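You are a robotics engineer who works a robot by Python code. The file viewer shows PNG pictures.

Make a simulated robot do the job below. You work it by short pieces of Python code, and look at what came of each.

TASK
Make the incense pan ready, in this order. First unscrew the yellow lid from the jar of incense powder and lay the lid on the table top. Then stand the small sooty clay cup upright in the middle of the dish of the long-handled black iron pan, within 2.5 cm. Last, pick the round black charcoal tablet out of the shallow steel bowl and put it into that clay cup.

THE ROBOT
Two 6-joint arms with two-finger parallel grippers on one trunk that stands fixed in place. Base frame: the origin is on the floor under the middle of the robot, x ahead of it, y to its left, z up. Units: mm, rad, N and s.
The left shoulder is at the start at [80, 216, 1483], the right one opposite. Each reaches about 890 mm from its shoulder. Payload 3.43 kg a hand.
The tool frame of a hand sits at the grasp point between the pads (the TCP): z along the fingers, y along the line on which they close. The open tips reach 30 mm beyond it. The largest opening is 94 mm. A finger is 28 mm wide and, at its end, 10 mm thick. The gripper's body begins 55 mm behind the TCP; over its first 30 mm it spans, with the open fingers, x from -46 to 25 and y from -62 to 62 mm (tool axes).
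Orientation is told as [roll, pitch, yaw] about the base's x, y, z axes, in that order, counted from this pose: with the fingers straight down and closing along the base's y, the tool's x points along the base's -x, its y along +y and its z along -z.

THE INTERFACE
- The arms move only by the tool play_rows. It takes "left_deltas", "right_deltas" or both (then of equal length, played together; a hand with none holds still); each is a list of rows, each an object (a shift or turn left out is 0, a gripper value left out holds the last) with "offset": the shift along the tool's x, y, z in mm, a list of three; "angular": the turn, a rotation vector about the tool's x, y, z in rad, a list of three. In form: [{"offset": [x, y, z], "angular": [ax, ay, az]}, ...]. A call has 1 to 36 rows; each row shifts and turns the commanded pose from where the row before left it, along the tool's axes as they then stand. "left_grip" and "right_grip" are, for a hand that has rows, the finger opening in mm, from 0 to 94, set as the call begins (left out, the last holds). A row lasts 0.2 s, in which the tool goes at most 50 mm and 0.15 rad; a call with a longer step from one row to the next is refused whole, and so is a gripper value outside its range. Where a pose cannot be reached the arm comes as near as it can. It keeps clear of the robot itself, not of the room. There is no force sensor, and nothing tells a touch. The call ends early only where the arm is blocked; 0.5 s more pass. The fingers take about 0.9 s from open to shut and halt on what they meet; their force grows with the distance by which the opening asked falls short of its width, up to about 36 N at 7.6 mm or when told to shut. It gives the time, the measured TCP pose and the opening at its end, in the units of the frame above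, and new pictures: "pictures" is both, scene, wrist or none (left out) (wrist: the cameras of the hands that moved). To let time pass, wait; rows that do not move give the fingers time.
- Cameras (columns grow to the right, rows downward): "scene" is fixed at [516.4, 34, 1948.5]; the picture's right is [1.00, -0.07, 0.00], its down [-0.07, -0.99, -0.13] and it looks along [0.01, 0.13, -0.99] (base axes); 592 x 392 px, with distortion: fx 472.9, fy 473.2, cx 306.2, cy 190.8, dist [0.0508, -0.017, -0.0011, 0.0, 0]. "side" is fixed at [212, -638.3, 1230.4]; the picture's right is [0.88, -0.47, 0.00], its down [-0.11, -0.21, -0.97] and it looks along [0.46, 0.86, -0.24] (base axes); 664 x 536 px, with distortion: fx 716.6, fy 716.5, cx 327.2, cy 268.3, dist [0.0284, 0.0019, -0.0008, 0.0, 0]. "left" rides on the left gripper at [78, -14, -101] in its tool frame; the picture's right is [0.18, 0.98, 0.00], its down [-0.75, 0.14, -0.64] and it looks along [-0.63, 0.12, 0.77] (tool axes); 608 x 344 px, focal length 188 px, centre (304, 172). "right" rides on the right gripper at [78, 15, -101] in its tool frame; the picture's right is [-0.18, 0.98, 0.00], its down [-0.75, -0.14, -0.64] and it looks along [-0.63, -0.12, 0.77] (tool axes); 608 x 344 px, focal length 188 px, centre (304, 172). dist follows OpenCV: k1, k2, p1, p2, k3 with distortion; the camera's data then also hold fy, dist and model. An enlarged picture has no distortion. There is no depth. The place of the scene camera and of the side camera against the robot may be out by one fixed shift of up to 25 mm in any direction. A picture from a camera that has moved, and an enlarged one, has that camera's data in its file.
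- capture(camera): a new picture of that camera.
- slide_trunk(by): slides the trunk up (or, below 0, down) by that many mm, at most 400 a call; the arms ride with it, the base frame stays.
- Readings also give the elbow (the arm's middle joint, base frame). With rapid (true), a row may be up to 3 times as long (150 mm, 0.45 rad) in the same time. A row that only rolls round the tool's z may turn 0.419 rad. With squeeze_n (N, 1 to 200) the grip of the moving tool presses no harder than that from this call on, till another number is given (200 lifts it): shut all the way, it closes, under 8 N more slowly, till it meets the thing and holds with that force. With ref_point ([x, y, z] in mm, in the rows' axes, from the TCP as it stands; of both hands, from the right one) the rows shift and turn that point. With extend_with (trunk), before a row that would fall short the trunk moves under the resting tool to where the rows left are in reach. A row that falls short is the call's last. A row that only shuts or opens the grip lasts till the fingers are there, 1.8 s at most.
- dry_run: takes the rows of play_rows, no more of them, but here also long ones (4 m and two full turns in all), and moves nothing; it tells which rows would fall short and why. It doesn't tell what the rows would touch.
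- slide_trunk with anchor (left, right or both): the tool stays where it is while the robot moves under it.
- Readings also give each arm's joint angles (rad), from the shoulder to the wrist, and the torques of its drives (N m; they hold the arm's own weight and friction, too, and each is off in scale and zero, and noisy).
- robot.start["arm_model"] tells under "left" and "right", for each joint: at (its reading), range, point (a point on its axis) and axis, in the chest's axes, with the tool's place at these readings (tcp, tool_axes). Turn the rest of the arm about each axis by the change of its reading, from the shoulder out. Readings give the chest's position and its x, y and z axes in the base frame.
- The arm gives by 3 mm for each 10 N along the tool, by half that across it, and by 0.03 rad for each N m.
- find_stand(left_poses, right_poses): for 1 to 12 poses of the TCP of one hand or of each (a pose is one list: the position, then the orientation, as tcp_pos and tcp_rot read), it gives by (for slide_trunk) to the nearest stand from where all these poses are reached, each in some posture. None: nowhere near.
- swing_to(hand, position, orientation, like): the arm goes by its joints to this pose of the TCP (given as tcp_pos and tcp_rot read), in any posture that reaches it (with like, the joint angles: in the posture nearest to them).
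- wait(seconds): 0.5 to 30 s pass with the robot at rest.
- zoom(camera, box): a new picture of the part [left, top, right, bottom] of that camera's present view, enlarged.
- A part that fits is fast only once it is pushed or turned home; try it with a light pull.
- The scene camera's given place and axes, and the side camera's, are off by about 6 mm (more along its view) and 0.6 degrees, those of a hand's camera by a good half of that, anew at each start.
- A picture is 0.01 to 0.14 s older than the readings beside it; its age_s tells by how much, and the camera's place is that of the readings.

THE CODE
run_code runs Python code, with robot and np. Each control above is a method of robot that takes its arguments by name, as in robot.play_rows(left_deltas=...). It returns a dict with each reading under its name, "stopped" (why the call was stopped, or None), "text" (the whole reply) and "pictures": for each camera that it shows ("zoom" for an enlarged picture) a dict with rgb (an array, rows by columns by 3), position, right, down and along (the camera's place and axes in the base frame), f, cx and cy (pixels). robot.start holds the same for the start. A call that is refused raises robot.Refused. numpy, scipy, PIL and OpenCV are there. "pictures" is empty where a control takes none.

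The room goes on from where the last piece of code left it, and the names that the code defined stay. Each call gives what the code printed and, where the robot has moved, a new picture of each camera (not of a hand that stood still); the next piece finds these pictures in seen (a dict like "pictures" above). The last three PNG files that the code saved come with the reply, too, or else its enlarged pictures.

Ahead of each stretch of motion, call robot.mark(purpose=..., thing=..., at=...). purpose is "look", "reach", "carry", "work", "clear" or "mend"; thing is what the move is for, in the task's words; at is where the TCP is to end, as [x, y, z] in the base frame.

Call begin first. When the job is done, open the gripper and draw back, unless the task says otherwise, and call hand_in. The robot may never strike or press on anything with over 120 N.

Request:
begin()

```text
The code runs in /workdir/runs/start0.
t: 0.0
left_tcp_pos: [683.3, 215.8, 1169.6]
left_tcp_rot: [0.0, 0.0, 0.002]
left_opening: 94.0
left_joint angles: [0.0, 0.86, 0.0, 1.15, 0.0, -2.011, 0.002]
left_joint torques: [-0.18, 23.79, -0.72, 6.4, -0.05, 0.08, -0.04]
left_elbow: [379.6, 218.3, 1276.4]
right_tcp_pos: [684.5, -215.4, 1162.3]
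right_tcp_rot: [-0.001, 0.0, -0.002]
right_opening: 94.3
right_joint angles: [0.0, 0.853, 0.0, 1.138, 0.0, -1.991, 0.0]
right_joint torques: [0.96, 22.07, -3.0, 4.43, 0.25, 0.02, 0.24]
right_elbow: [377.0, -214.9, 1270.0]
trunk travel left (down, up): [-814.0, 26.0]
chest position: [0.6, -0.5, 1482.2]
chest axes: [[1.0, 0.0, -0.0004], [0.0, 1.0, 0.0], [0.0004, 0.0, 1.0]]
at 0 s; pictures: scene, right, left, side
```

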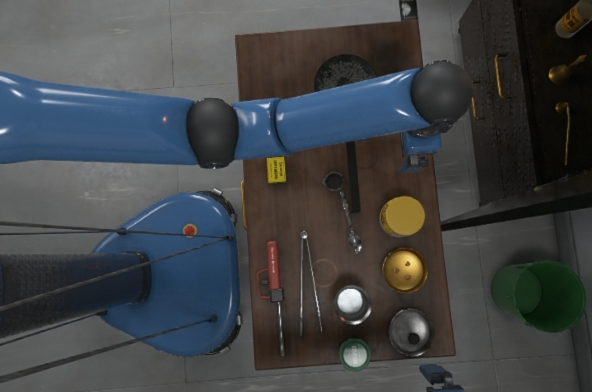

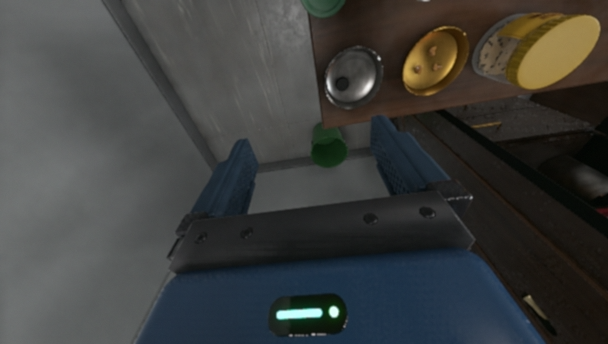

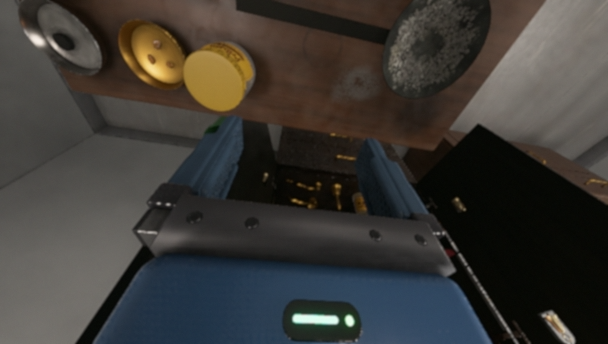

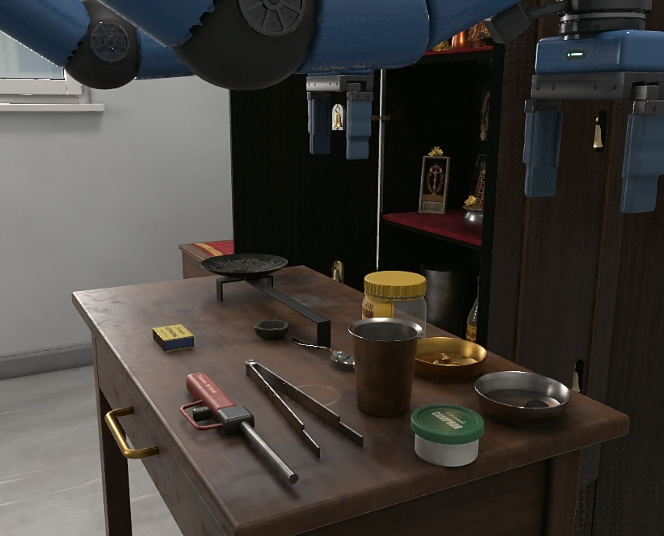

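```python
import numpy as np, cv2
from PIL import Image
print(robot.start.keys())
print(robot.start['arm_model'])
for k,v in robot.start['pictures'].items():
    print(k,{a:b for a,b in v.items() if a!='rgb'})
z1=robot.zoom(camera='scene',box=[290,140,450,270])
z2=robot.zoom(camera='scene',box=[310,250,460,375])
z3=robot.zoom(camera='side',box=[180,230,440,400])
for i,z in enumerate((z1,z2,z3)):
    p=z['pictures']['zoom']; print({a:b for a,b in p.items() if a!='rgb'},p['rgb'].shape)
```

```text
dict_keys(['stopped', 'text', 't', 'left_tcp_pos', 'left_tcp_rot', 'left_opening', 'left_joint angles', 'left_joint torques', 'left_elbow', 'right_tcp_pos', 'right_tcp_rot', 'right_opening', 'right_joint angles', 'right_joint torques', 'right_elbow', 'trunk travel left (down, up)', 'chest position', 'chest axes', 'pictures', 'arm_model'])
{'left': {'at': [0.0, 0.86045, 0.0, 1.14982, 0.00052, -2.0101, 0.00157], 'range': [[-1.8675, 1.8675], [-1.15192, 2.16421], [0.0, 0.0], [0.03491, 2.56563], [-2.86234, 2.86234], [-2.00713, 2.00713], [-3.00197, 3.00197]], 'point': [[79.4, 215.6, 102.1], [79.5, 215.6, 0.2], [161.9, 215.6, -70.6], [378.4, 215.6, -208.0], [486.2, 215.6, -198.2], [681.6, 215.6, -106.3], [681.6, 215.6, -176.3]], 'axis': [[-0.0004, 0.0, 1.0], [0.0, -1.0, 0.0], [0.0, 0.0, 0.0], [0.0, -1.0, 0.0], [-0.9049, 0.0, -0.4257], [-0.0002, -1.0, 0.0005], [-0.0005, 0.0005, 1.0]], 'slides': [False, False, False, False, False, False, False], 'tcp': [681.7, 215.5, -311.3], 'tool_axes': [[-1.0, -0.0013, -0.0005], [-0.0013, 1.0, -0.0005], [0.0005, -0.0005, -1.0]]}, 'right': {'at': [0.0, 0.85277, 0.0, 1.13795, 0.0, -1.99072, 0.00017], 'range': [[-1.8675, 1.8675], [-1.15192, 2.16421], [0.0, 0.0], [0.03491, 2.56563], [-2.86234, 2.86234], [-2.00713, 2.00713], [-3.00197, 3.00197]], 'point':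 [[79.4, -215.6, 102.1], [79.5, -215.6, 0.2], [161.4, -215.6, -71.3], [376.8, -215.6, -210.2], [484.7, -215.7, -202.6], [681.9, -215.7, -114.5], [681.9, -215.7, -184.5]], 'axis': [[0.0004, 0.0, -1.0], [0.0, -1.0, 0.0], [0.0, 0.0, 0.0], [0.0, -1.0, 0.0], [0.913, 0.0, 0.4079], [-0.0001, -1.0, 0.0], [0.0003, 0.0, -1.0]], 'slides': [False, False, False, False, False, False, False], 'tcp': [681.9, -215.7, -319.5], 'tool_axes': [[-1.0, 0.0002, -0.0003], [0.0002, 1.0, 0.0], [0.0003, 0.0, -1.0]]}}
scene {'position': array([ 516.4,   34. , 1948.5]), 'right': array([ 0.9975, -0.0711,  0.    ]), 'down': array([-0.0705, -0.9887, -0.1324]), 'along': array([ 0.0094,  0.1321, -0.9912]), 'f': 472.9, 'cx': 306.2, 'cy': 190.8, 'fy': 473.2, 'dist': array([ 0.0508, -0.017 , -0.0011,  0.    ,  0.    ]), 'model': 'radial', 'age_s': 0.033}
right {'position': array([ 606.4, -200.7, 1262.4]), 'right': array([ 1.851e-01,  9.827e-01, -6.000e-04]), 'down': array([ 0.7541, -0.1417,  0.6413]), 'along': array([ 0.6301, -0.1191, -0.7672]), 'f': 187.9, 'cx': 304.0, 'cy': 172.0, 'age_s': 0.05}
left {'position': array([ 605. ,  201.7, 1271.9]), 'right': array([-1.860e-01,  9.826e-01, -7.000e-04]), 'down': array([0.7535, 0.1431, 0.6418]), 'along': array([ 0.6307,  0.1188, -0.7669]), 'f': 187.9, 'cx': 304.0, 'cy': 172.0, 'age_s': 0.037}
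side {'position': array([ 212. , -638.3, 1230.4]), 'right': array([ 0.8814, -0.4723,  0.    ]), 'down': array([-0.1122, -0.2094, -0.9714]), 'along': array([ 0.4588,  0.8562, -0.2376]), 'f': 716.6, 'cx': 327.2, 'cy': 268.3, 'fy': 716.5, 'dist': array([ 0.0284,  0.0019, -0.0008,  0.    ,  0.    ]), 'model': 'radial', 'age_s': 0.024}
{'position': array([ 516.4,   34. , 1948.5]), 'right': array([ 0.9975, -0.0711,  0.    ]), 'down': array([-0.0705, -0.9887, -0.1324]), 'along': array([ 0.0094,  0.1321, -0.9912]), 'f': 1430.5, 'cx': 103.9, 'cy': 153.3, 'age_s': 0.033} (393, 592, 3)
{'position': array([ 516.4,   34. , 1948.5]), 'right': array([ 0.9975, -0.0711,  0.    ]), 'down': array([-0.0705, -0.9887, -0.1324]), 'along': array([ 0.0094,  0.1321, -0.9912]), 'f': 1495.8, 'cx': 48.0, 'cy': -186.5, 'age_s': 0.033} (393, 592, 3)
{'position': array([ 212. , -638.3, 1230.4]), 'right': array([ 0.8814, -0.4723,  0.    ]), 'down': array([-0.1122, -0.2094, -0.9714]), 'along': array([ 0.4588,  0.8562, -0.2376]), 'f': 1832.1, 'cx': 375.8, 'cy': 148.7, 'age_s': 0.024} (536, 664, 3)
at 0 s; pictures: 002_zoom.png, 003_zoom.png, 004_zoom.png
```

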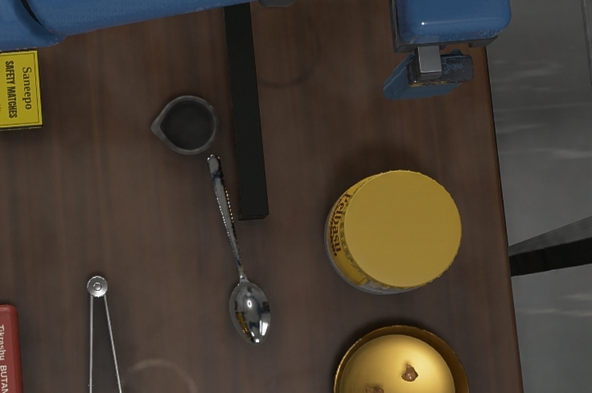

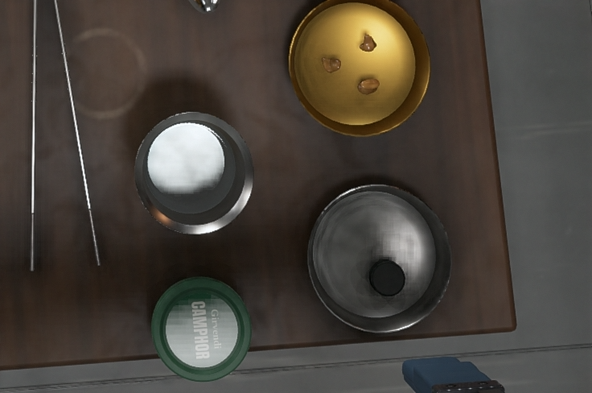

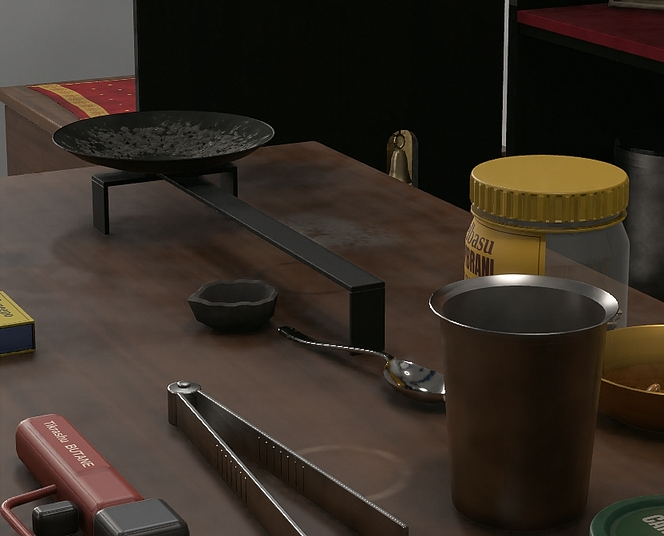

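```python
P0=robot.start['pictures']
Z={}
Z['sc_jar']=z1['pictures']['zoom'];Z['sc_bowl']=z2['pictures']['zoom'];Z['sd_mid']=z3['pictures']['zoom']
def zoom(name,cam,box):
    r=robot.zoom(camera=cam,box=box); Z[name]=r['pictures']['zoom']; return Z[name]
zoom('sd_jar','side',[345,255,455,355])
zoom('sd_bowl','side',[460,350,590,440])
zoom('sd_cup','side',[240,290,350,380])
```

```text
at 0 s; pictures: 005_zoom.png, 006_zoom.png, 007_zoom.png
```

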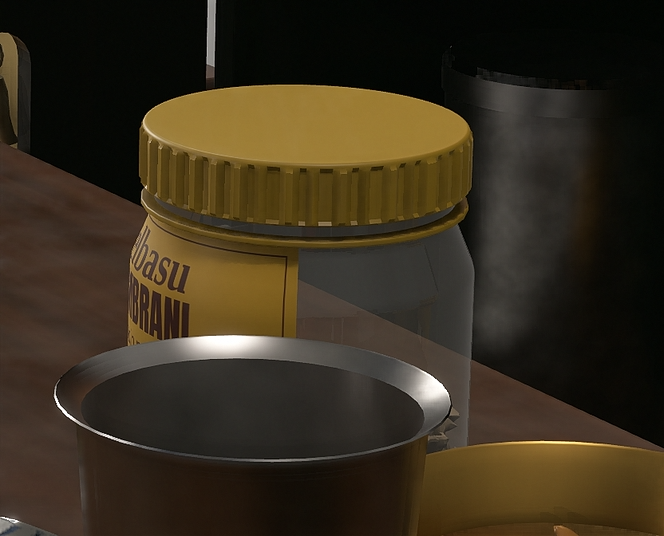

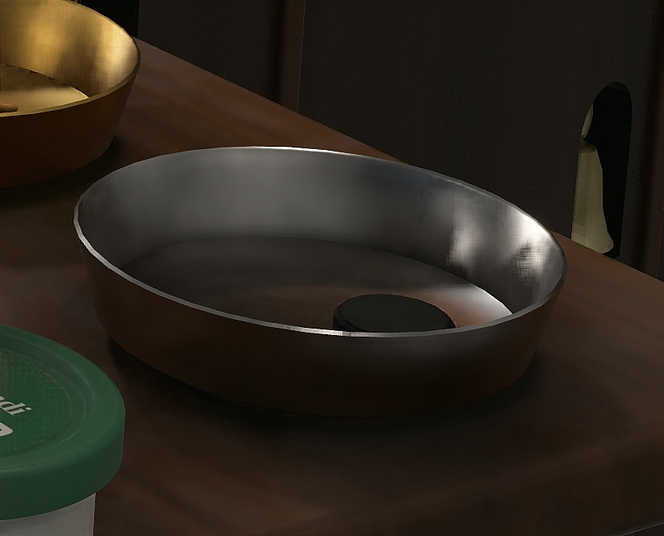

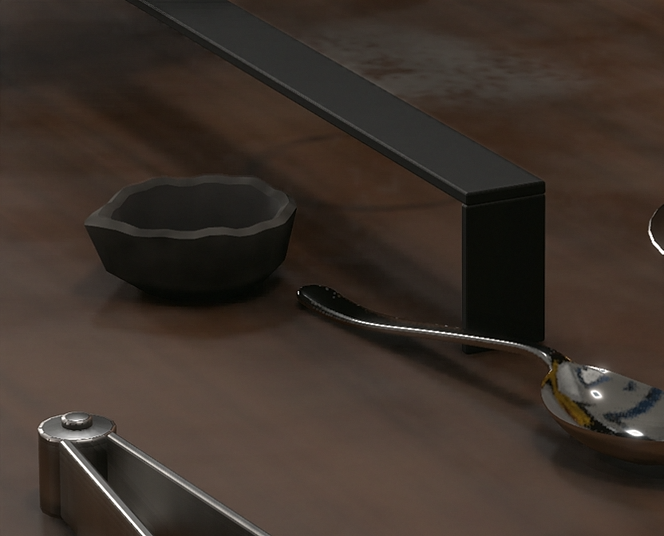

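```python
zoom('l_pan','left',[360,0,520,110])
zoom('l_jar','left',[150,20,290,130])
zoom('r_jar','right',[460,0,608,110])
```

```text
at 0 s; pictures: 008_zoom.png, 009_zoom.png, 010_zoom.png
```

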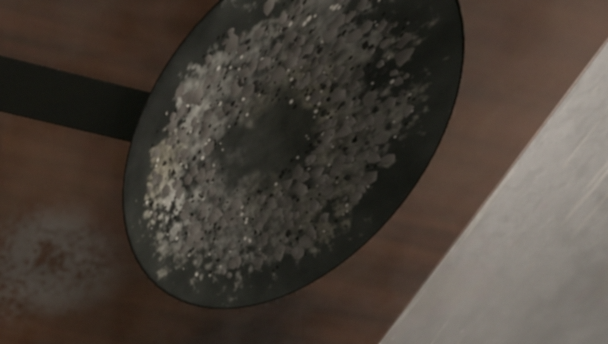

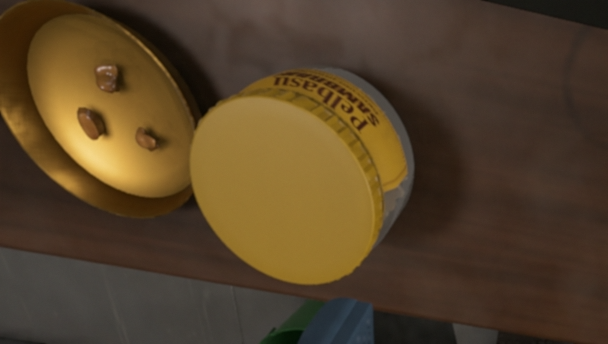

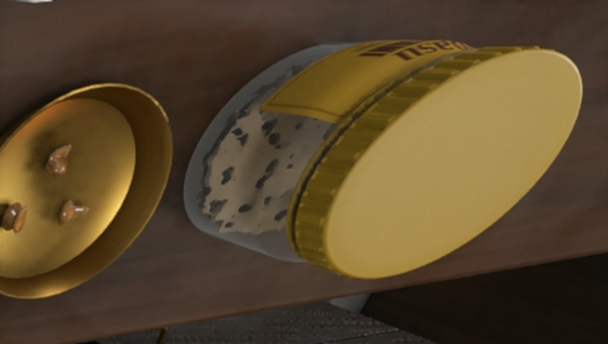

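```python
from scipy.optimize import least_squares
from scipy.spatial.transform import Rotation as Rot
def ray(p,u,v):
    fy=p.get('fy',p['f'])
    x=(u-p['cx'])/p['f']; y=(v-p['cy'])/fy
    if 'dist' in p:
        K=np.array([[p['f'],0,p['cx']],[0,fy,p['cy']],[0,0,1.]])
        x,y=cv2.undistortPoints(np.array([[[u,v]]],float),K,np.array(p['dist'],float))[0,0]
    d=x*np.array(p['right'])+y*np.array(p['down'])+np.array(p['along'])
    return np.array(p['position'],float),d/np.linalg.norm(d)
def proj(p,X):
    X=np.atleast_2d(X)-np.array(p['position'])
    z=X@p['along']; x=X@p['right']/z; y=X@p['down']/z
    if 'dist' in p:
        k1,k2,p1,p2,k3=p['dist']; r2=x*x+y*y; s=1+k1*r2+k2*r2*r2
        x,y=x*s+2*p1*x*y+p2*(r2+2*x*x), y*s+p1*(r2+2*y*y)+2*p2*x*y
    return np.c_[x*p['f']+p['cx'],y*p.get('fy',p['f'])+p['cy']]
def onz(p,u,v,z):
    o,d=ray(p,u,v); return o+d*(z-o[2])/d[2]
def tri(obs):
    A=np.zeros((3,3));b=np.zeros(3)
    for p,u,v in obs:
        o,d=ray(p,u,v);M=np.eye(3)-np.outer(d,d);A+=M;b+=M@o
    X=np.linalg.solve(A,b)
    res=[]
    for p,u,v in obs:
        o,d=ray(p,u,v);res.append(round(float(np.linalg.norm(np.cross(X-o,d))),1))
    return X.round(1),res
print('lid', tri([(Z['sc_jar'],401.5,229),(Z['sd_jar'],306,124)]))
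print('lid', tri([(Z['l_jar'],284,187),(Z['r_jar'],447,165)]))
print('cup', tri([(Z['sc_jar'],188,124),(Z['sd_cup'],197,206)]))
print('cup tip', tri([(Z['sc_jar'],151,127),(Z['sd_cup'],85,223)]))
print('tongs pivot', tri([(Z['sc_jar'],97,286),(Z['sd_cup'],76,419)]))
print('handle end L', tri([(Z['sc_jar'],239,218),(Z['sd_cup'],467,196)]))
print('handle end R', tri([(Z['sc_jar'],268,215),(Z['sd_cup'],545,182)]))
print('tablet', tri([(Z['sc_bowl'],387.5,278),(Z['sd_bowl'],393,312)]))
print('bowl rim', tri([(Z['sc_bowl'],379,258),(Z['sd_bowl'],321,240)]))
# table corners
print('corner front right', tri([(P0['scene'],455,354),(P0['side'],629,418)]))
print('corner near right', tri([(P0['scene'],255,370),(P0['side'],238,531)]))
print('corner near left', tri([(P0['scene'],236,35),(P0['side'],72,293)]))
print('corner far left', tri([(P0['scene'],417,20),(P0['side'],301,265)]))
print('corner far right hand', tri([(P0['right'],322,125),(P0['left'],57,88)]))
for k in ['left','right']:
    Image.fromarray(P0[k]['rgb']).resize((1216,688),Image.LANCZOS).save(k+'_big.png')
Image.fromarray(P0['scene']['rgb']).resize((1184,784),Image.LANCZOS).save('scene_big.png')
```

```text
lid (array([ 712.9,   99. , 1001.5]), [6.6, 6.6])
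lid (array([696.2,  92.9, 994.9]), [1.3, 1.3])
cup (array([581.2, 189.1, 932.9]), [7.2, 7.2])
cup tip (array([554.4, 188.7, 933.2]), [7.3, 7.3])
tongs pivot (array([507.3,  78.1, 933.7]), [7.7, 7.7])
handle end L (array([610.9, 117.5, 951.5]), [6.6, 6.6])
handle end R (array([630.8, 118.6, 951.3]), [7.2, 7.2])
tablet (array([ 721.9, -150.1,  927.2]), [7.6, 7.6])
bowl rim (array([ 715.6, -135.3,  938. ]), [7.3, 7.3])
corner front right (array([ 808.4, -190. ,  909.2]), [6.5, 6.5])
corner near right (array([ 384.7, -193.9,  913.8]), [8.6, 8.6])
corner near left (array([384.3, 544.7, 913.1]), [7.0, 7.0])
corner far left (array([801.6, 551.7, 912.6]), [7.5, 7.5])
corner far right hand (array([ 774.9, -196.9,  930.9]), [4.0, 4.0])
at 0 s; pictures: left_big.png, right_big.png, scene_big.png
```

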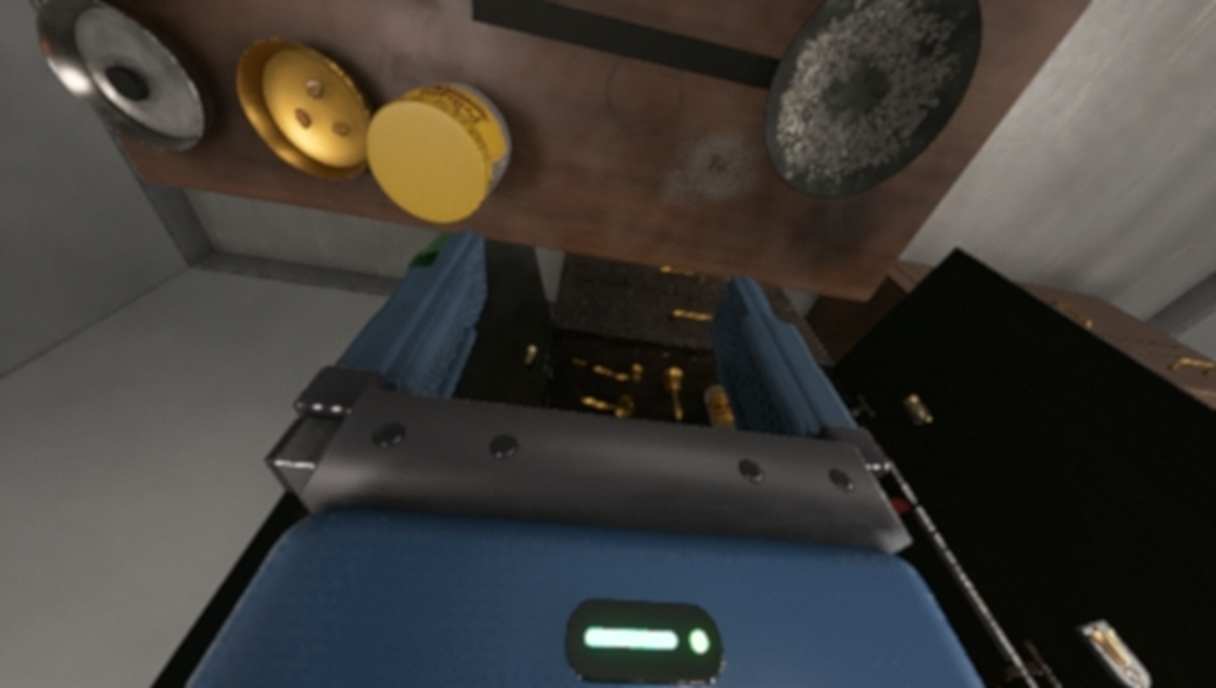

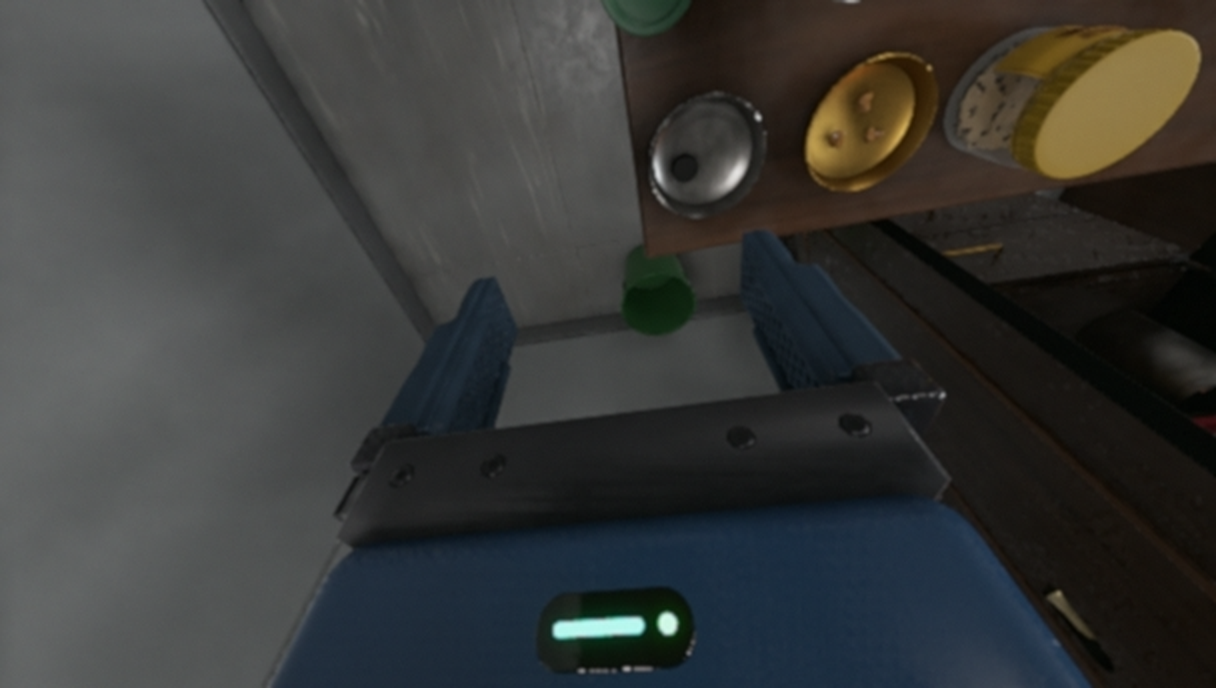

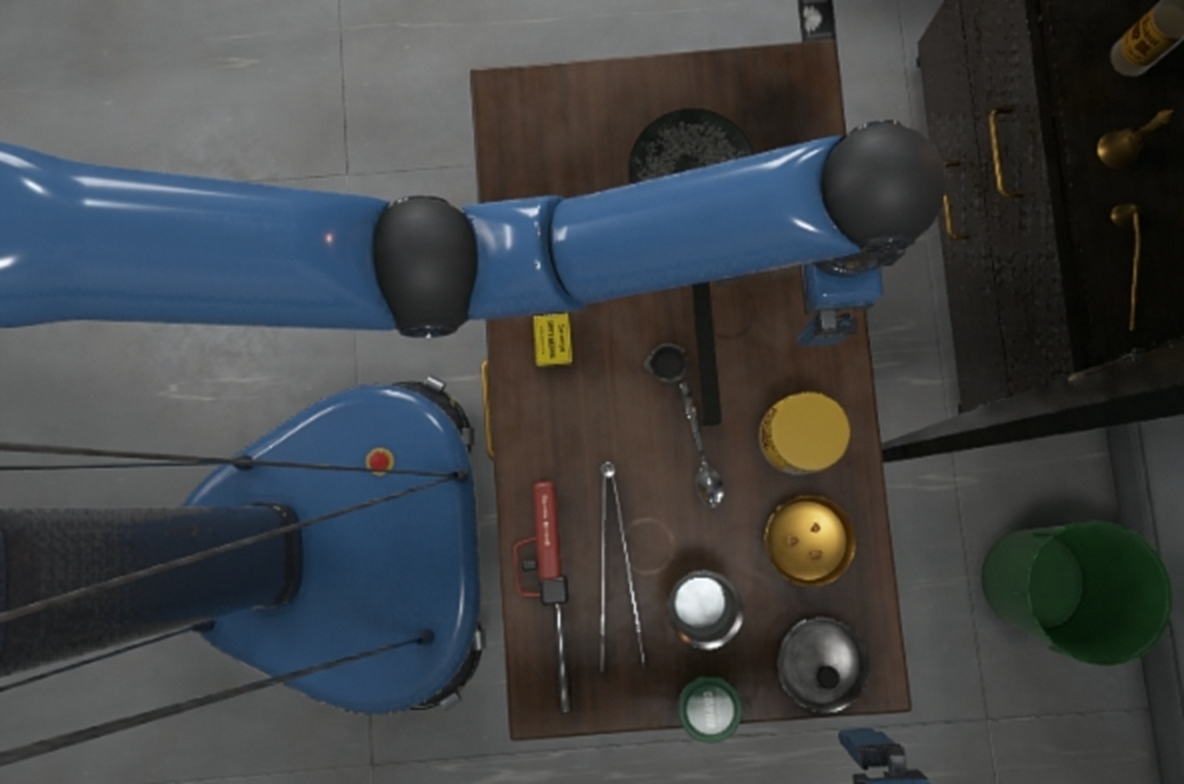

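```python
zoom('r_bowl','right',[310,20,480,135])
zoom('l_bowl','left',[10,0,200,105])
zoom('sd_lgrip','side',[280,60,400,170])
```

```text
at 0 s; pictures: 011_zoom.png, 012_zoom.png, 013_zoom.png
```

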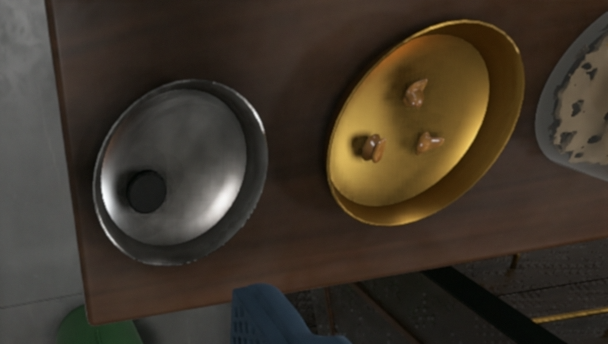

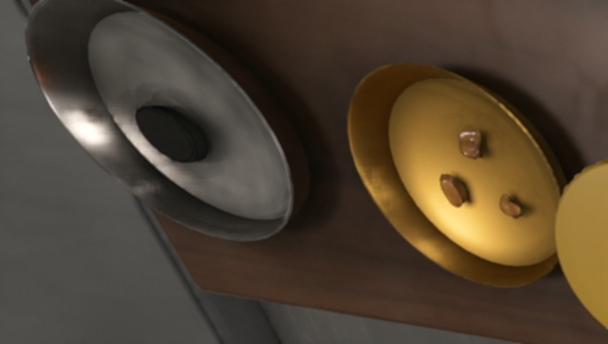

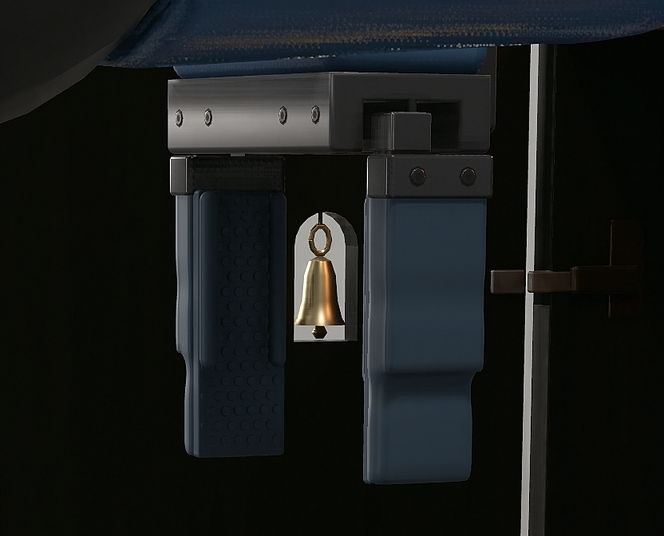

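```python
zoom('sd_rgrip','side',[510,60,664,220])
zoom('sd_pan','side',[190,235,300,315])
zoom('sc_pan','scene',[290,10,430,110])
```

```text
at 0 s; pictures: 014_zoom.png, 015_zoom.png, 016_zoom.png
```

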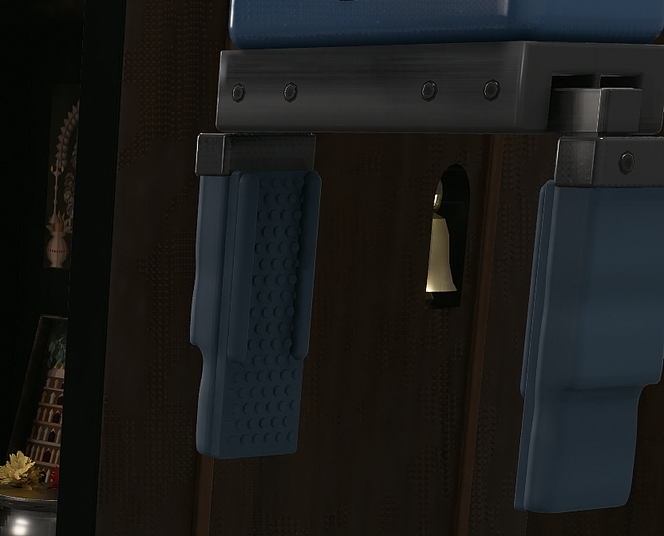

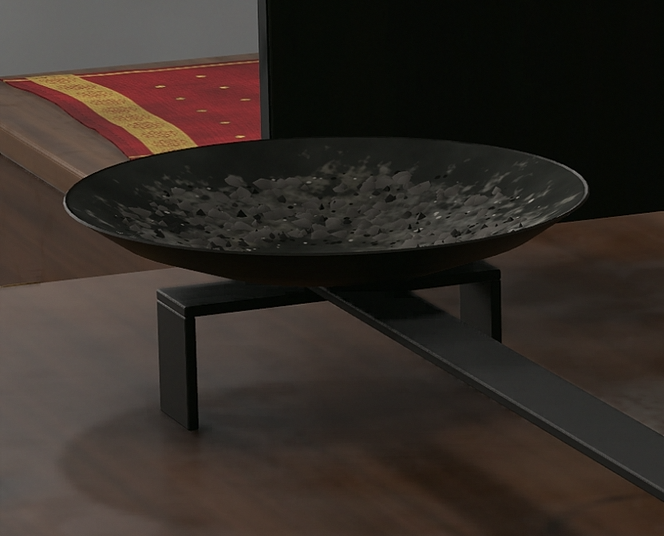

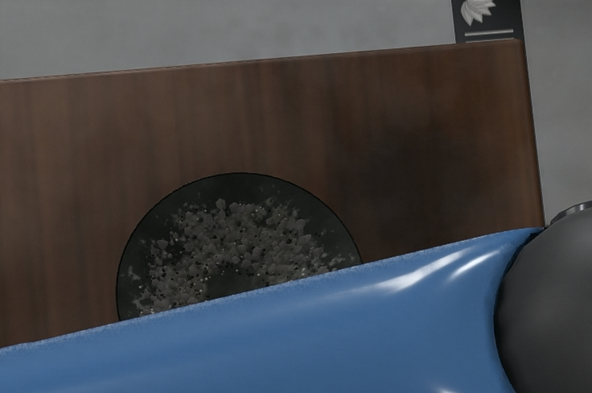

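```python
camof={'sc':'scene','sd':'side','l':'left','r':'right'}
for k in P0: Z[{'scene':'sc_0','side':'sd_0','left':'l_0','right':'r_0'}[k]]=P0[k]
TP={}  # tool pose at picture
R0=np.diag([-1.,1,-1])
def Rof(rpy): return Rot.from_euler('xyz',rpy).as_matrix()@R0
def rpyof(R): return Rot.from_matrix(R@R0.T).as_euler('xyz')
def corr(p,dp,dr):
    # dp, dr in camera axes
    q=dict(p); C=np.array([p['right'],p['down'],p['along']]).T
    q['position']=np.array(p['position'])+C@dp
    C2=C@Rot.from_rotvec(dr).as_matrix()
    q['right'],q['down'],q['along']=C2.T
    return q
pts={
 'lump1':[('sc_bowl',331,64),('r_bowl',415,92),('l_bowl',471,143)],
 'lump2':[('sc_bowl',368,42),('r_bowl',428,142),('l_bowl',511,206)],
 'lump3':[('sc_bowl',368,86),('r_bowl',372,147),('l_bowl',454,189)],
 'tablet':[('sc_bowl',387.5,278),('sd_bowl',393,312),('r_bowl',147,191),('l_bowl',162,131)],
 'cFR':[('sc_bowl',515,329),('r_bowl',88,323),('l_bowl',205,291),('sd_0',629,418)],
 'cFL':[('sc_pan',522,40),('l_0',434,150),('sd_mid',313,141)],
 'cNR':[('sc_0',255,370),('sd_0',238,531)],
 'cNL':[('sc_0',236,35),('sd_0',72,293)],
 'hL':[('sc_jar',239,218),('sd_cup',467,196)],
 'hR':[('sc_jar',268,215),('sd_cup',545,182),('l_0',236.5,10)],
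 'piv':[('sc_jar',97,286),('sd_cup',76,419)],
 'cuptip':[('sc_jar',151,127),('sd_cup',85,223)],
 'cup':[('sc_jar',188,124),('sd_cup',197,206)],
}
circ={
 'lid':([700,95,995,42],[('sc_jar',[(343,229),(461,229),(402,171),(402,287),(443,187),(443,271)]),
        ('sd_jar',[(141,125),(471,133),(305,85),(305,165),(200,93),(420,100)]),
        ('l_jar',[(191,165),(377,222),(255,96),(315,285),(215,237)]),
        ('r_jar',[(582,90),(325,235),(372,278),(450,250),(530,178),(535,50)])]),
 'bowl':([705,-138,935,52],[('sc_bowl',[(307,258),(451,258),(379,184),(379,332)]),
        ('sd_bowl',[(74,215),(567,268),(265,146),(380,337)]),
        ('r_bowl',[(93,187),(268,153),(196,79),(165,266)])]),
 'pan':([615,440,965,70],[('sc_pan',[(116,293),(240,172),(361,263),(150,209),(325,205)]),
        ('sd_pan',[(64,203),(589,192),(330,137),(330,256)]),
        ('l_pan',[(123,205),(225,308),(464,50),(220,0),(390,222)])]),
}
ls=robot.start
LT=np.array(ls['left_tcp_pos']);RT=np.array(ls['right_tcp_pos'])
known=[('sd_lgrip',420,482,LT+[0,-57,-30]),('sd_lgrip',240.5,456,LT+[0,47,-30]),('sd_rgrip',256,456,RT+[0,47,-30]),('sd_rgrip',578,510,RT+[0,-57,-30])]
cams=['scene','side','left','right']
def unpack(x):
    cp={c:(x[6*i:6*i+3],x[6*i+3:6*i+6]/1000) for i,c in enumerate(cams)}
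    sh=x[24:27];i=27;PP={};CC={}
    for k in pts: PP[k]=x[i:i+3];i+=3
    for k in circ: CC[k]=x[i:i+4];i+=4
    return cp,sh,PP,CC
def getcam(name,cp,sh):
    c=camof[name.split('_')[0]]
    q=corr(Z[name],*cp[c])
    if c in('scene','side'): q['position']=q['position']+sh
    return q
def sig(name):
    c=camof[name.split('_')[0]]
    return max(1.0,0.5*Z[name]['f']/P0[c]['f'])
th=np.linspace(0,2*np.pi,361)
def cres(q,c,uv):
    E=proj(q,np.c_[c[0]+c[3]*np.cos(th),c[1]+c[3]*np.sin(th),np.full_like(th,c[2])])
    out=[]
    for u in uv:
        d=np.linalg.norm(E[:-1]-u,axis=1);j=d.argmin()
        t=E[(j+1)%360]-E[j-1 if j else 359];t/=np.linalg.norm(t)
        e=np.array(u)-E[j]
        out.append(t[0]*e[1]-t[1]*e[0])
    return np.array(out)
def resid(x,verbose=False):
    cp,sh,PP,CC=unpack(x);r=[]
    Q={n:getcam(n,cp,sh) for n in Z}
    for c in cams:
        s=(4,0.007) if c in('scene','side') else (2.2,0.004)
        r+=list(cp[c][0]/s[0]/np.array([1,1,1.6]))+list(cp[c][1]/s[1])
    r+=list(sh/13)
    for k,o in pts.items():
        for n,u,v in o:
            e=(proj(Q[n],PP[k])[0]-[u,v])/sig(n)/(2 if k[0]=='c' and k[1] in 'FN' else 1); r+=list(e)
            if verbose: print(k,n,e.round(1))
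    for k,(c0,o) in circ.items():
        for n,uv in o:
            e=cres(Q[n],CC[k],uv)/sig(n); r+=list(e)
            if verbose: print(k,n,e.round(1))
    for n,u,v,X in known:
        e=(proj(Q[n],X)[0]-[u,v])/sig(n)/2; r+=list(e)
        if verbose: print('known',n,e.round(1))
    zs=[PP[k][2] for k in('cFR','cFL','cNR','cNL')]
    r+=list((np.array(zs)-np.mean(zs))/1.5)
    return np.array(r)
x0=np.r_[np.zeros(27),np.concatenate([tri([(Z[n],u,v) for n,u,v in o])[0] for o in pts.values()]),np.concatenate([c[0] for c in circ.values()])]
sol=least_squares(resid,x0,loss='soft_l1',max_nfev=40)
resid(sol.x,True)
cp,sh,PP,CC=unpack(sol.x)
np.set_printoptions(suppress=True,precision=3,linewidth=160)
print(cp,sh)
for k in PP:print(k,PP[k].round(1))
for k in CC:print(k,CC[k].round(1))
```

```text
lump1 sc_bowl [-0.1  0.4]
lump1 r_bowl [0.1 0.1]
lump1 l_bowl [ 0.1 -0.1]
lump2 sc_bowl [-0.5  0.9]
lump2 r_bowl [ 0.1 -0.2]
lump2 l_bowl [0.2 0.6]
lump3 sc_bowl [-0.4  0. ]
lump3 r_bowl [-0. -0.]
lump3 l_bowl [-0.   0.3]
tablet sc_bowl [-0.8  0.8]
tablet sd_bowl [-0.5 -0. ]
tablet r_bowl [-0.3  0.4]
tablet l_bowl [0.1 0.6]
cFR sc_bowl [ 0.3 -0.1]
cFR r_bowl [0.9 0.6]
cFR l_bowl [-0.3 -0.7]
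cFR sd_0 [0.1 0. ]
cFL sc_pan [-0.5 -0.1]
cFL l_0 [-0.2  0.6]
cFL sd_mid [0.2 0.1]
cNR sc_0 [ 0.2 -0.4]
cNR sd_0 [0.  0.3]
cNL sc_0 [-0.2 -0.1]
cNL sd_0 [0.2 0.1]
hL sc_jar [0.7 0.2]
hL sd_cup [-0.4  0. ]
hR sc_jar [-0.  -0.5]
hR sd_cup [0.1 0.1]
hR l_0 [-0.4 -0.1]
piv sc_jar [-0.4 -0.1]
piv sd_cup [0.2 0. ]
cuptip sc_jar [-0.2 -0.1]
cuptip sd_cup [0.2 0. ]
cup sc_jar [-0.2 -0.1]
cup sd_cup [ 0.1 -0. ]
lid sc_jar [ 0.9 -0.2 -1.   0.7 -0.2 -0.1]
lid sd_jar [ 1.3  0.5  0.1 -0.5 -0.1 -0.2]
lid l_jar [-0.2  1.2 -0.3  0.4  2.5]
lid r_jar [ 0.3 -1.4  0.3 -0.6 -4.  -0.8]
bowl sc_bowl [-0.  -0.3 -0.3  0.1]
bowl sd_bowl [ 0.1 -0.  -0.1  0. ]
bowl r_bowl [-0.1  0.3 -0.1  0.3]
pan sc_pan [-0.4  0.7 -0.4  0.4  0. ]
pan sd_pan [-0.1  0.3  0.  -0.1]
pan l_pan [ 0.1 -1.  -0.4  0.2  0.8]
known sd_lgrip [0.  0.2]
known sd_lgrip [-0.4 -0.3]
known sd_rgrip [-0.1 -0.3]
known sd_rgrip [0.8 0.2]
{'scene': (array([-1.108, -2.334, -0.485]), array([-0.001, -0.015,  0.004])), 'side': (array([ 2.068,  1.548, -4.664]), array([ 0.   , -0.004, -0.003])), 'left': (array([-0.242,  0.522,  2.596]), array([-0.003,  0.002,  0.001])), 'right': (array([-4.535,  1.691, -1.415]), array([-0.001,  0.001,  0.   ]))} [-1.521 -4.303 -7.233]
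lump1 [686.  -15.9 917. ]
lump2 [711.6  -3.6 917.7]
lump3 [709.5 -32.  914.8]
tablet [ 708.  -157.4  920.6]
cFR [ 794.  -198.5  903.6]
cFL [791.2 545.5 904.1]
cNR [ 374.  -197.9  904.5]
cNL [372.6 543.9 904.1]
hL [600.  112.4 943.6]
hR [619.7 113.8 943.2]
piv [496.2  73.7 925.6]
cuptip [543.3 184.3 925.1]
cup [570.  184.5 924.9]
lid [702.5  94.3 993.2  38.7]
bowl [ 702.7 -141.2  931.6   47.1]
pan [610.2 384.2 963.   67.8]
at 0 s; pictures: none, as the robot has not moved
```

```python
zoom('sd_rbody','side',[470,0,664,120])
zoom('sc_lbody','scene',[385,100,465,185])
zoom('sc_rtip','scene',[400,345,480,392])
def cam(name): return getcam(name,cp,sh)
print('tumbler',tri([(cam('sc_bowl'),194,173),(cam('sd_jar'),253,399)]))
T=tri([(cam('sc_bowl'),194,173),(cam('sd_jar'),253,399)])[0]
print(np.linalg.norm(onz(cam('sc_bowl'),135,173,T[2])-onz(cam('sc_bowl'),254,173,T[2])))
print('brass', onz(cam('sc_bowl'),360,64,931),onz(cam('sc_bowl'),289,64,931),onz(cam('sc_bowl'),431,64,931))
print('brass far rim z', onz(cam('r_bowl'),470,20,931),onz(cam('r_bowl'),390,226,931))
```

```text
tumbler (array([582.2, -72. , 992.8]), [0.3, 0.3])
73.63055980259827
brass [702.965 -16.251 931.   ] [655.981 -12.813 931.   ] [749.881 -19.685 931.   ]
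brass far rim z [656.908  -5.249 931.   ] [749.646 -21.686 931.   ]
at 0 s; pictures: 017_zoom.png, 018_zoom.png, 019_zoom.png
```

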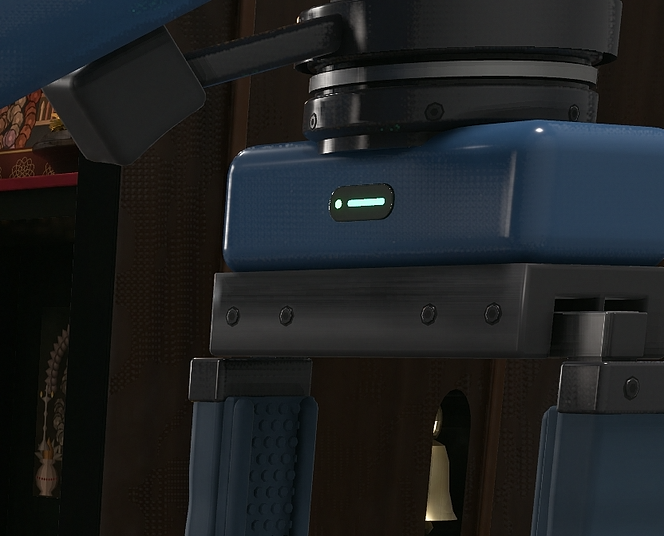

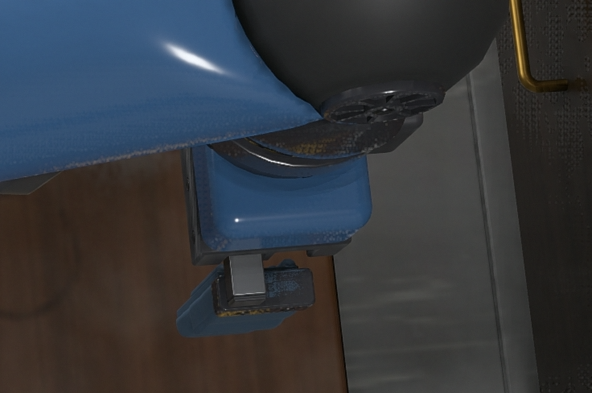

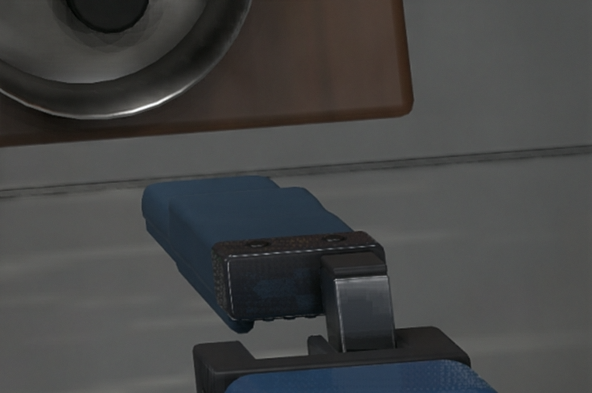

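```python
AM=robot.start['arm_model']
CH=np.array(robot.start['chest position'])
def fk(side,q,chest=None,full=False):
    m=AM[side]; chest=CH if chest is None else chest
    R=np.eye(3);t=np.zeros(3);J=[]
    for i in range(7):
        p=np.array(m['point'][i]);a=np.array(m['axis'][i])
        J.append(R@p+t+chest)
        if np.linalg.norm(a)<.5: continue
        Ri=Rot.from_rotvec(a/np.linalg.norm(a)*(q[i]-m['at'][i])).as_matrix()
        t=R@(p-Ri@p)+t; R=R@Ri
    P=R@np.array(m['tcp'])+t+chest; Rt=R@Rot.from_matrix(np.array(m['tool_axes']).T).as_matrix()
    return (P,Rt,J) if full else (P,Rt)
idx=[0,1,3,4,5,6]
def ik(side,P,R,q0,chest=None):
    rg=np.array(AM[side]['range'])[idx]
    def f(x):
        q=np.zeros(7);q[idx]=x;p,r=fk(side,q,chest)
        return np.r_[p-P,200*Rot.from_matrix(r@R.T).as_rotvec()]
    x0=np.clip(np.array(q0,float)[idx],rg[:,0]+1e-4,rg[:,1]-1e-4)
    s=least_squares(f,x0,bounds=(rg[:,0],rg[:,1]))
    q=np.zeros(7);q[idx]=s.x
    return q,np.linalg.norm(s.fun)
def vplane(p,a,b):
    o,d1=ray(p,*a);_,d2=ray(p,*b); return o[:2],d1[:2]/np.linalg.norm(d1[:2]),d2[:2]/np.linalg.norm(d2[:2])
def inter(A,B):
    d1=(A[1]+A[2])/2;d2=(B[1]+B[2])/2
    t=np.linalg.solve(np.c_[d1,-d2],B[0]-A[0]);return A[0]+t[0]*d1
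S=vplane(cam('sc_0'),(470,223),(585,200))
for uv in [((492,300),(503,60)),((478,300),(492,100))]:
    print(inter(S,vplane(cam('sd_0'),*uv)))
print(inter(S,vplane(cam('r_0'),(445,115),(600,222))))
# lid and jar profile from the side zoom
c=cam('sd_jar'); ctr=np.array([702.5,94.3])
def oncyl(c,u,v,ctr,r):
    o,d=ray(c,u,v);e=o[:2]-ctr;A=d[:2]@d[:2];B=2*e@d[:2];C=e@e-r*r
    return o+d*(-B-np.sqrt(B*B-4*A*C))/(2*A)
for v in (166,226,240,249,285): print(v,oncyl(c,305,v,ctr,39.4))
for u,v in((139,150),(473,160),(126,300),(474,290),(469,420)):
    o,d=ray(c,u,v);dd=d[:2]/np.linalg.norm(d[:2]);e=ctr-o[:2]
    print(u,v,round(dd[0]*e[1]-dd[1]*e[0],1),(o+d*(e@dd)/np.linalg.norm(d[:2]))[2].round(1))
print(fk('left',robot.start['left_joint angles']))
```

```text
[842.045  71.921]
[820.851  69.344]
[829.822  70.435]
166 [680.661  61.507 993.473]
226 [680.946  61.318 979.236]
240 [681.013  61.275 975.898]
249 [681.056  61.246 973.75 ]
285 [681.23   61.134 965.129]
139 150 -39.7 986.2
473 160 39.6 985.9
126 300 -42.3 948.7
474 290 41.0 953.8
469 420 40.9 921.0
(array([ 681.994,  215.097, 1170.684]), array([[-1.   , -0.002, -0.001],
       [-0.002,  1.   , -0.   ],
       [ 0.001, -0.   , -1.   ]]))
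at 0 s; pictures: none, as the robot has not moved
```

```python
a=zoom('sd_door','side',[430,20,600,380]); b=zoom('r_door','right',[380,80,608,260]); c2=zoom('l_door','left',[170,100,310,220])
def bright(p,g=0.5): return (255*(p['rgb']/255.)**g).astype(np.uint8)
Image.fromarray(bright(a)).save('a.png')
Image.fromarray(np.vstack([bright(b),bright(c2)])).save('b.png')
c=cam('sd_rbody'); im=bright(Z['sd_rbody']).copy()
pr=P0['right'];C=np.array([pr['right'],pr['down'],pr['along']]).T
box=[np.array(pr['position'])+C@np.array([x,y,z]) for x in(-14,14) for y in(-12,12) for z in(-24,0)]
E=proj(c,np.array(box))
for i in range(8):
    for j in range(i):
        if bin(i^j).count('1')==1: cv2.line(im,tuple(E[i].astype(int).tolist()),tuple(E[j].astype(int).tolist()),(255,0,0),1)
Image.fromarray(im).save('c.png')
print(np.array(box)-RT)
```

```text
[[-104.863    5.501  110.826]
 [ -89.741    2.643   92.413]
 [ -86.765    2.1    126.217]
 [ -71.642   -0.758  107.804]
 [ -99.68    33.017  110.809]
 [ -84.558   30.158   92.396]
 [ -81.582   29.616  126.2  ]
 [ -66.459   26.757  107.787]]
at 0 s; pictures: a.png, b.png, c.png
```

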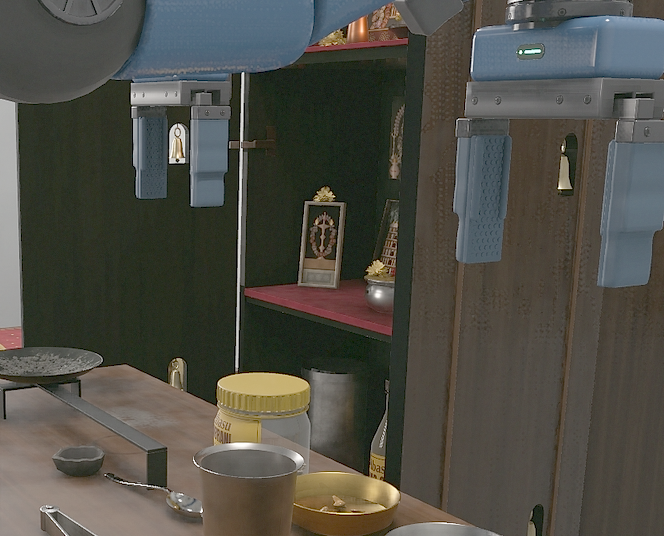

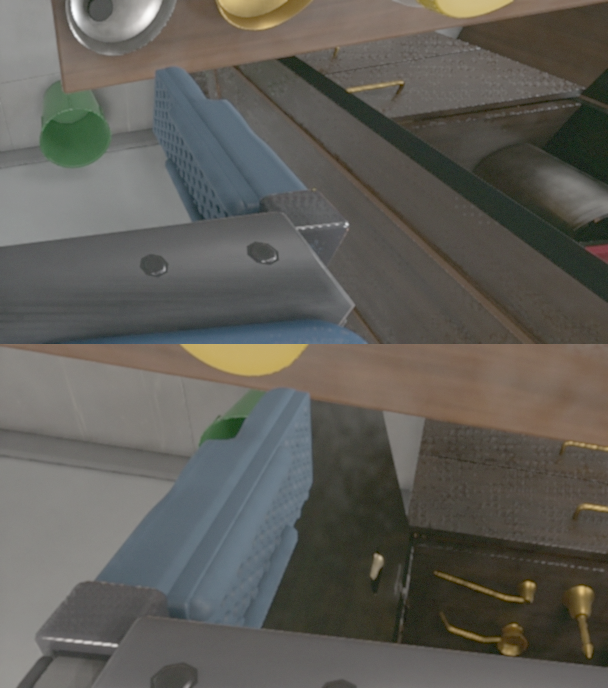

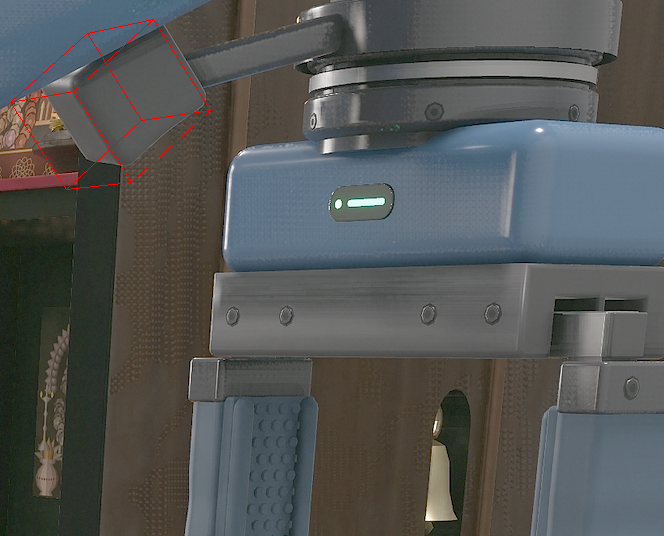

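```python
print(inter(vplane(cam('sd_door'),(391,450),(408,60)),vplane(cam('r_door'),(297,60),(608,262))))
print(inter(vplane(cam('sd_door'),(404,450),(426,50)),vplane(cam('r_door'),(280,62),(608,300))))
def Rtool(heading,tilt,flip=False):
    # tilt from straight down toward the heading; flip: camera on the upper/far side
    R=Rot.from_euler('z',heading,degrees=True).as_matrix()@Rot.from_euler('y',-tilt,degrees=True).as_matrix()@R0
    return R@np.diag([-1.,-1,1]) if flip else R
JAR=np.array([702.5,94.3])
for ch in (1420,1400,1380):
  chest=np.array([0.6,-0.5,ch])
  for h in (10,15):
    R=Rtool(h,75,True);P=np.r_[JAR,947]-19*R[:,2]
    for g in ([.5,.5,0,.8,1.5,-.5,1.5],[.5,.5,0,.8,-1.5,-.5,1.5],[.5,.5,0,.8,1.5,-.5,-1.5],[.5,.5,0,.8,-1.5,-.5,-1.5],[.5,.5,0,.8,1.5,.5,1.5],[.5,.5,0,.8,-1.5,.5,-1.5]):
        g=np.array(g);g[0]=-.5
        q,e=ik('right',P,R,g,chest)
        if e<1: 
            J=fk('right',q,chest,True)[2];print(ch,h,q.round(2),J[3].round(),J[5].round())
  q,e=ik('left',np.r_[JAR,1010],Rtool(-175,0),[-.2,.8,0,.8,0,-1.8,-2.8],chest);print('left',q.round(2),e)
```

```text
[797.613  39.777]
[770.527  -9.535]
1420 10 [-0.59  0.45  0.    0.91  1.73  0.4   1.51] [ 238. -111. 1109.] [ 489.   57. 1005.]
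1420 10 [-0.59  0.45  0.    0.91 -1.41 -0.4  -1.63] [ 238. -111. 1109.] [ 489.   57. 1005.]
1420 10 [-0.59  0.45  0.    0.91 -1.41 -0.4  -1.63] [ 238. -111. 1109.] [ 489.   57. 1005.]
1420 10 [-0.59  0.45  0.    0.91 -1.41 -0.4  -1.63] [ 238. -111. 1109.] [ 489.   57. 1005.]
1420 10 [-0.59  0.45  0.    0.91  1.73  0.4   1.51] [ 238. -111. 1109.] [ 489.   57. 1005.]
1420 10 [-0.59  0.45  0.    0.91 -1.41 -0.4  -1.63] [ 238. -111. 1109.] [ 489.   57. 1005.]
1420 15 [-0.55  0.42  0.    0.95  1.82  0.29  1.39] [ 235. -121. 1104.] [ 493.   38. 1005.]
1420 15 [-0.55  0.42  0.    0.95 -1.32 -0.29 -1.75] [ 235. -121. 1104.] [ 493.   38. 1005.]
1420 15 [-0.55  0.42  0.    0.95 -1.32 -0.29 -1.75] [ 235. -121. 1104.] [ 493.   38. 1005.]
1420 15 [-0.55  0.42  0.    0.95 -1.32 -0.29 -1.75] [ 235. -121. 1104.] [ 493.   38. 1005.]
1420 15 [-0.55  0.42  0.    0.95  1.82  0.29  1.39] [ 235. -121. 1104.] [ 493.   38. 1005.]
1420 15 [-0.55  0.42  0.    0.95 -1.32 -0.29 -1.75] [ 235. -121. 1104.] [ 493.   38. 1005.]
left [-0.19  0.94  0.    0.67  0.   -1.62 -2.86] 3.254971640776304e-13
1400 10 [-0.59  0.42  0.    1.01  1.91  0.42  1.32] [ 232. -115. 1085.] [ 489.   57. 1005.]
1400 10 [-0.59  0.42  0.    1.01 -1.23 -0.42 -1.82] [ 232. -115. 1085.] [ 489.   57. 1005.]
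1400 10 [-0.59  0.42  0.    1.01 -1.23 -0.42 -1.82] [ 232. -115. 1085.] [ 489.   57. 1005.]
1400 10 [-0.59  0.42  0.    1.01 -1.23 -0.42 -1.82] [ 232. -115. 1085.] [ 489.   57. 1005.]
1400 10 [-0.59  0.42  0.    1.01  1.91  0.42  1.32] [ 232. -115. 1085.] [ 489.   57. 1005.]
1400 10 [-0.59  0.42  0.    1.01 -1.23 -0.42 -1.82] [ 232. -115. 1085.] [ 489.   57. 1005.]
1400 15 [-0.55  0.4   0.    1.05  2.05  0.32  1.15] [ 229. -125. 1081.] [ 493.   38. 1005.]
1400 15 [-0.55  0.4   0.    1.05 -1.09 -0.32 -1.99] [ 229. -124. 1081.] [ 493.   38. 1005.]
1400 15 [-0.55  0.4   0.    1.05 -1.09 -0.32 -1.99] [ 229. -124. 1081.] [ 493.   38. 1005.]
1400 15 [-0.55  0.4   0.    1.05 -1.09 -0.32 -1.99] [ 229. -124. 1081.] [ 493.   38. 1005.]
1400 15 [-0.55  0.4   0.    1.05  2.05  0.32  1.15] [ 229. -125. 1081.] [ 493.   38. 1005.]
1400 15 [-0.55  0.4   0.    1.05 -1.09 -0.32 -1.99] [ 229. -124. 1081.] [ 493.   38. 1005.]
left [-0.19  0.94  0.    0.74  0.   -1.68 -2.86] 2.4878096529984827e-13
1380 10 [-0.59  0.41  0.    1.1   2.05  0.45  1.16] [ 228. -118. 1062.] [ 489.   57. 1005.]
1380 10 [-0.59  0.41  0.    1.1  -1.09 -0.45 -1.98] [ 228. -118. 1062.] [ 489.   57. 1005.]
1380 10 [-0.59  0.41  0.    1.1  -1.09 -0.45 -1.98] [ 228. -118. 1062.] [ 489.   57. 1005.]
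1380 10 [-0.59  0.41  0.    1.1  -1.09 -0.45 -1.98] [ 228. -118. 1062.] [ 489.   57. 1005.]
1380 10 [-0.59  0.41  0.    1.1   2.05  0.45  1.16] [ 228. -118. 1062.] [ 489.   57. 1005.]
1380 10 [-0.59  0.41  0.    1.1  -1.09 -0.45 -1.98] [ 228. -118. 1062.] [ 489.   57. 1005.]
1380 15 [-0.55  0.38  0.    1.14  2.22  0.36  0.96] [ 225. -127. 1058.] [ 493.   38. 1005.]
1380 15 [-0.55  0.38  0.    1.14 -0.92 -0.36 -2.18] [ 225. -127. 1058.] [ 493.   38. 1005.]
1380 15 [-0.55  0.38  0.    1.14 -0.92 -0.36 -2.18] [ 225. -127. 1058.] [ 493.   38. 1005.]
1380 15 [-0.55  0.38  0.    1.14 -0.92 -0.36 -2.18] [ 225. -127. 1058.] [ 493.   38. 1005.]
1380 15 [-0.55  0.38  0.    1.14  2.22  0.36  0.96] [ 225. -127. 1058.] [ 493.   38. 1005.]
1380 15 [-0.55  0.38  0.    1.14 -0.92 -0.36 -2.18] [ 225. -127. 1058.] [ 493.   38. 1005.]
left [-0.19  0.94  0.    0.8   0.   -1.74 -2.86] 1.6782231988788393e-13
at 0 s; pictures: none, as the robot has not moved
```

```python
a=zoom('sc_door','scene',[420,150,592,270])
Image.fromarray(bright(a,0.45)).save('a.png')
```

```text
at 0 s; pictures: a.png
```

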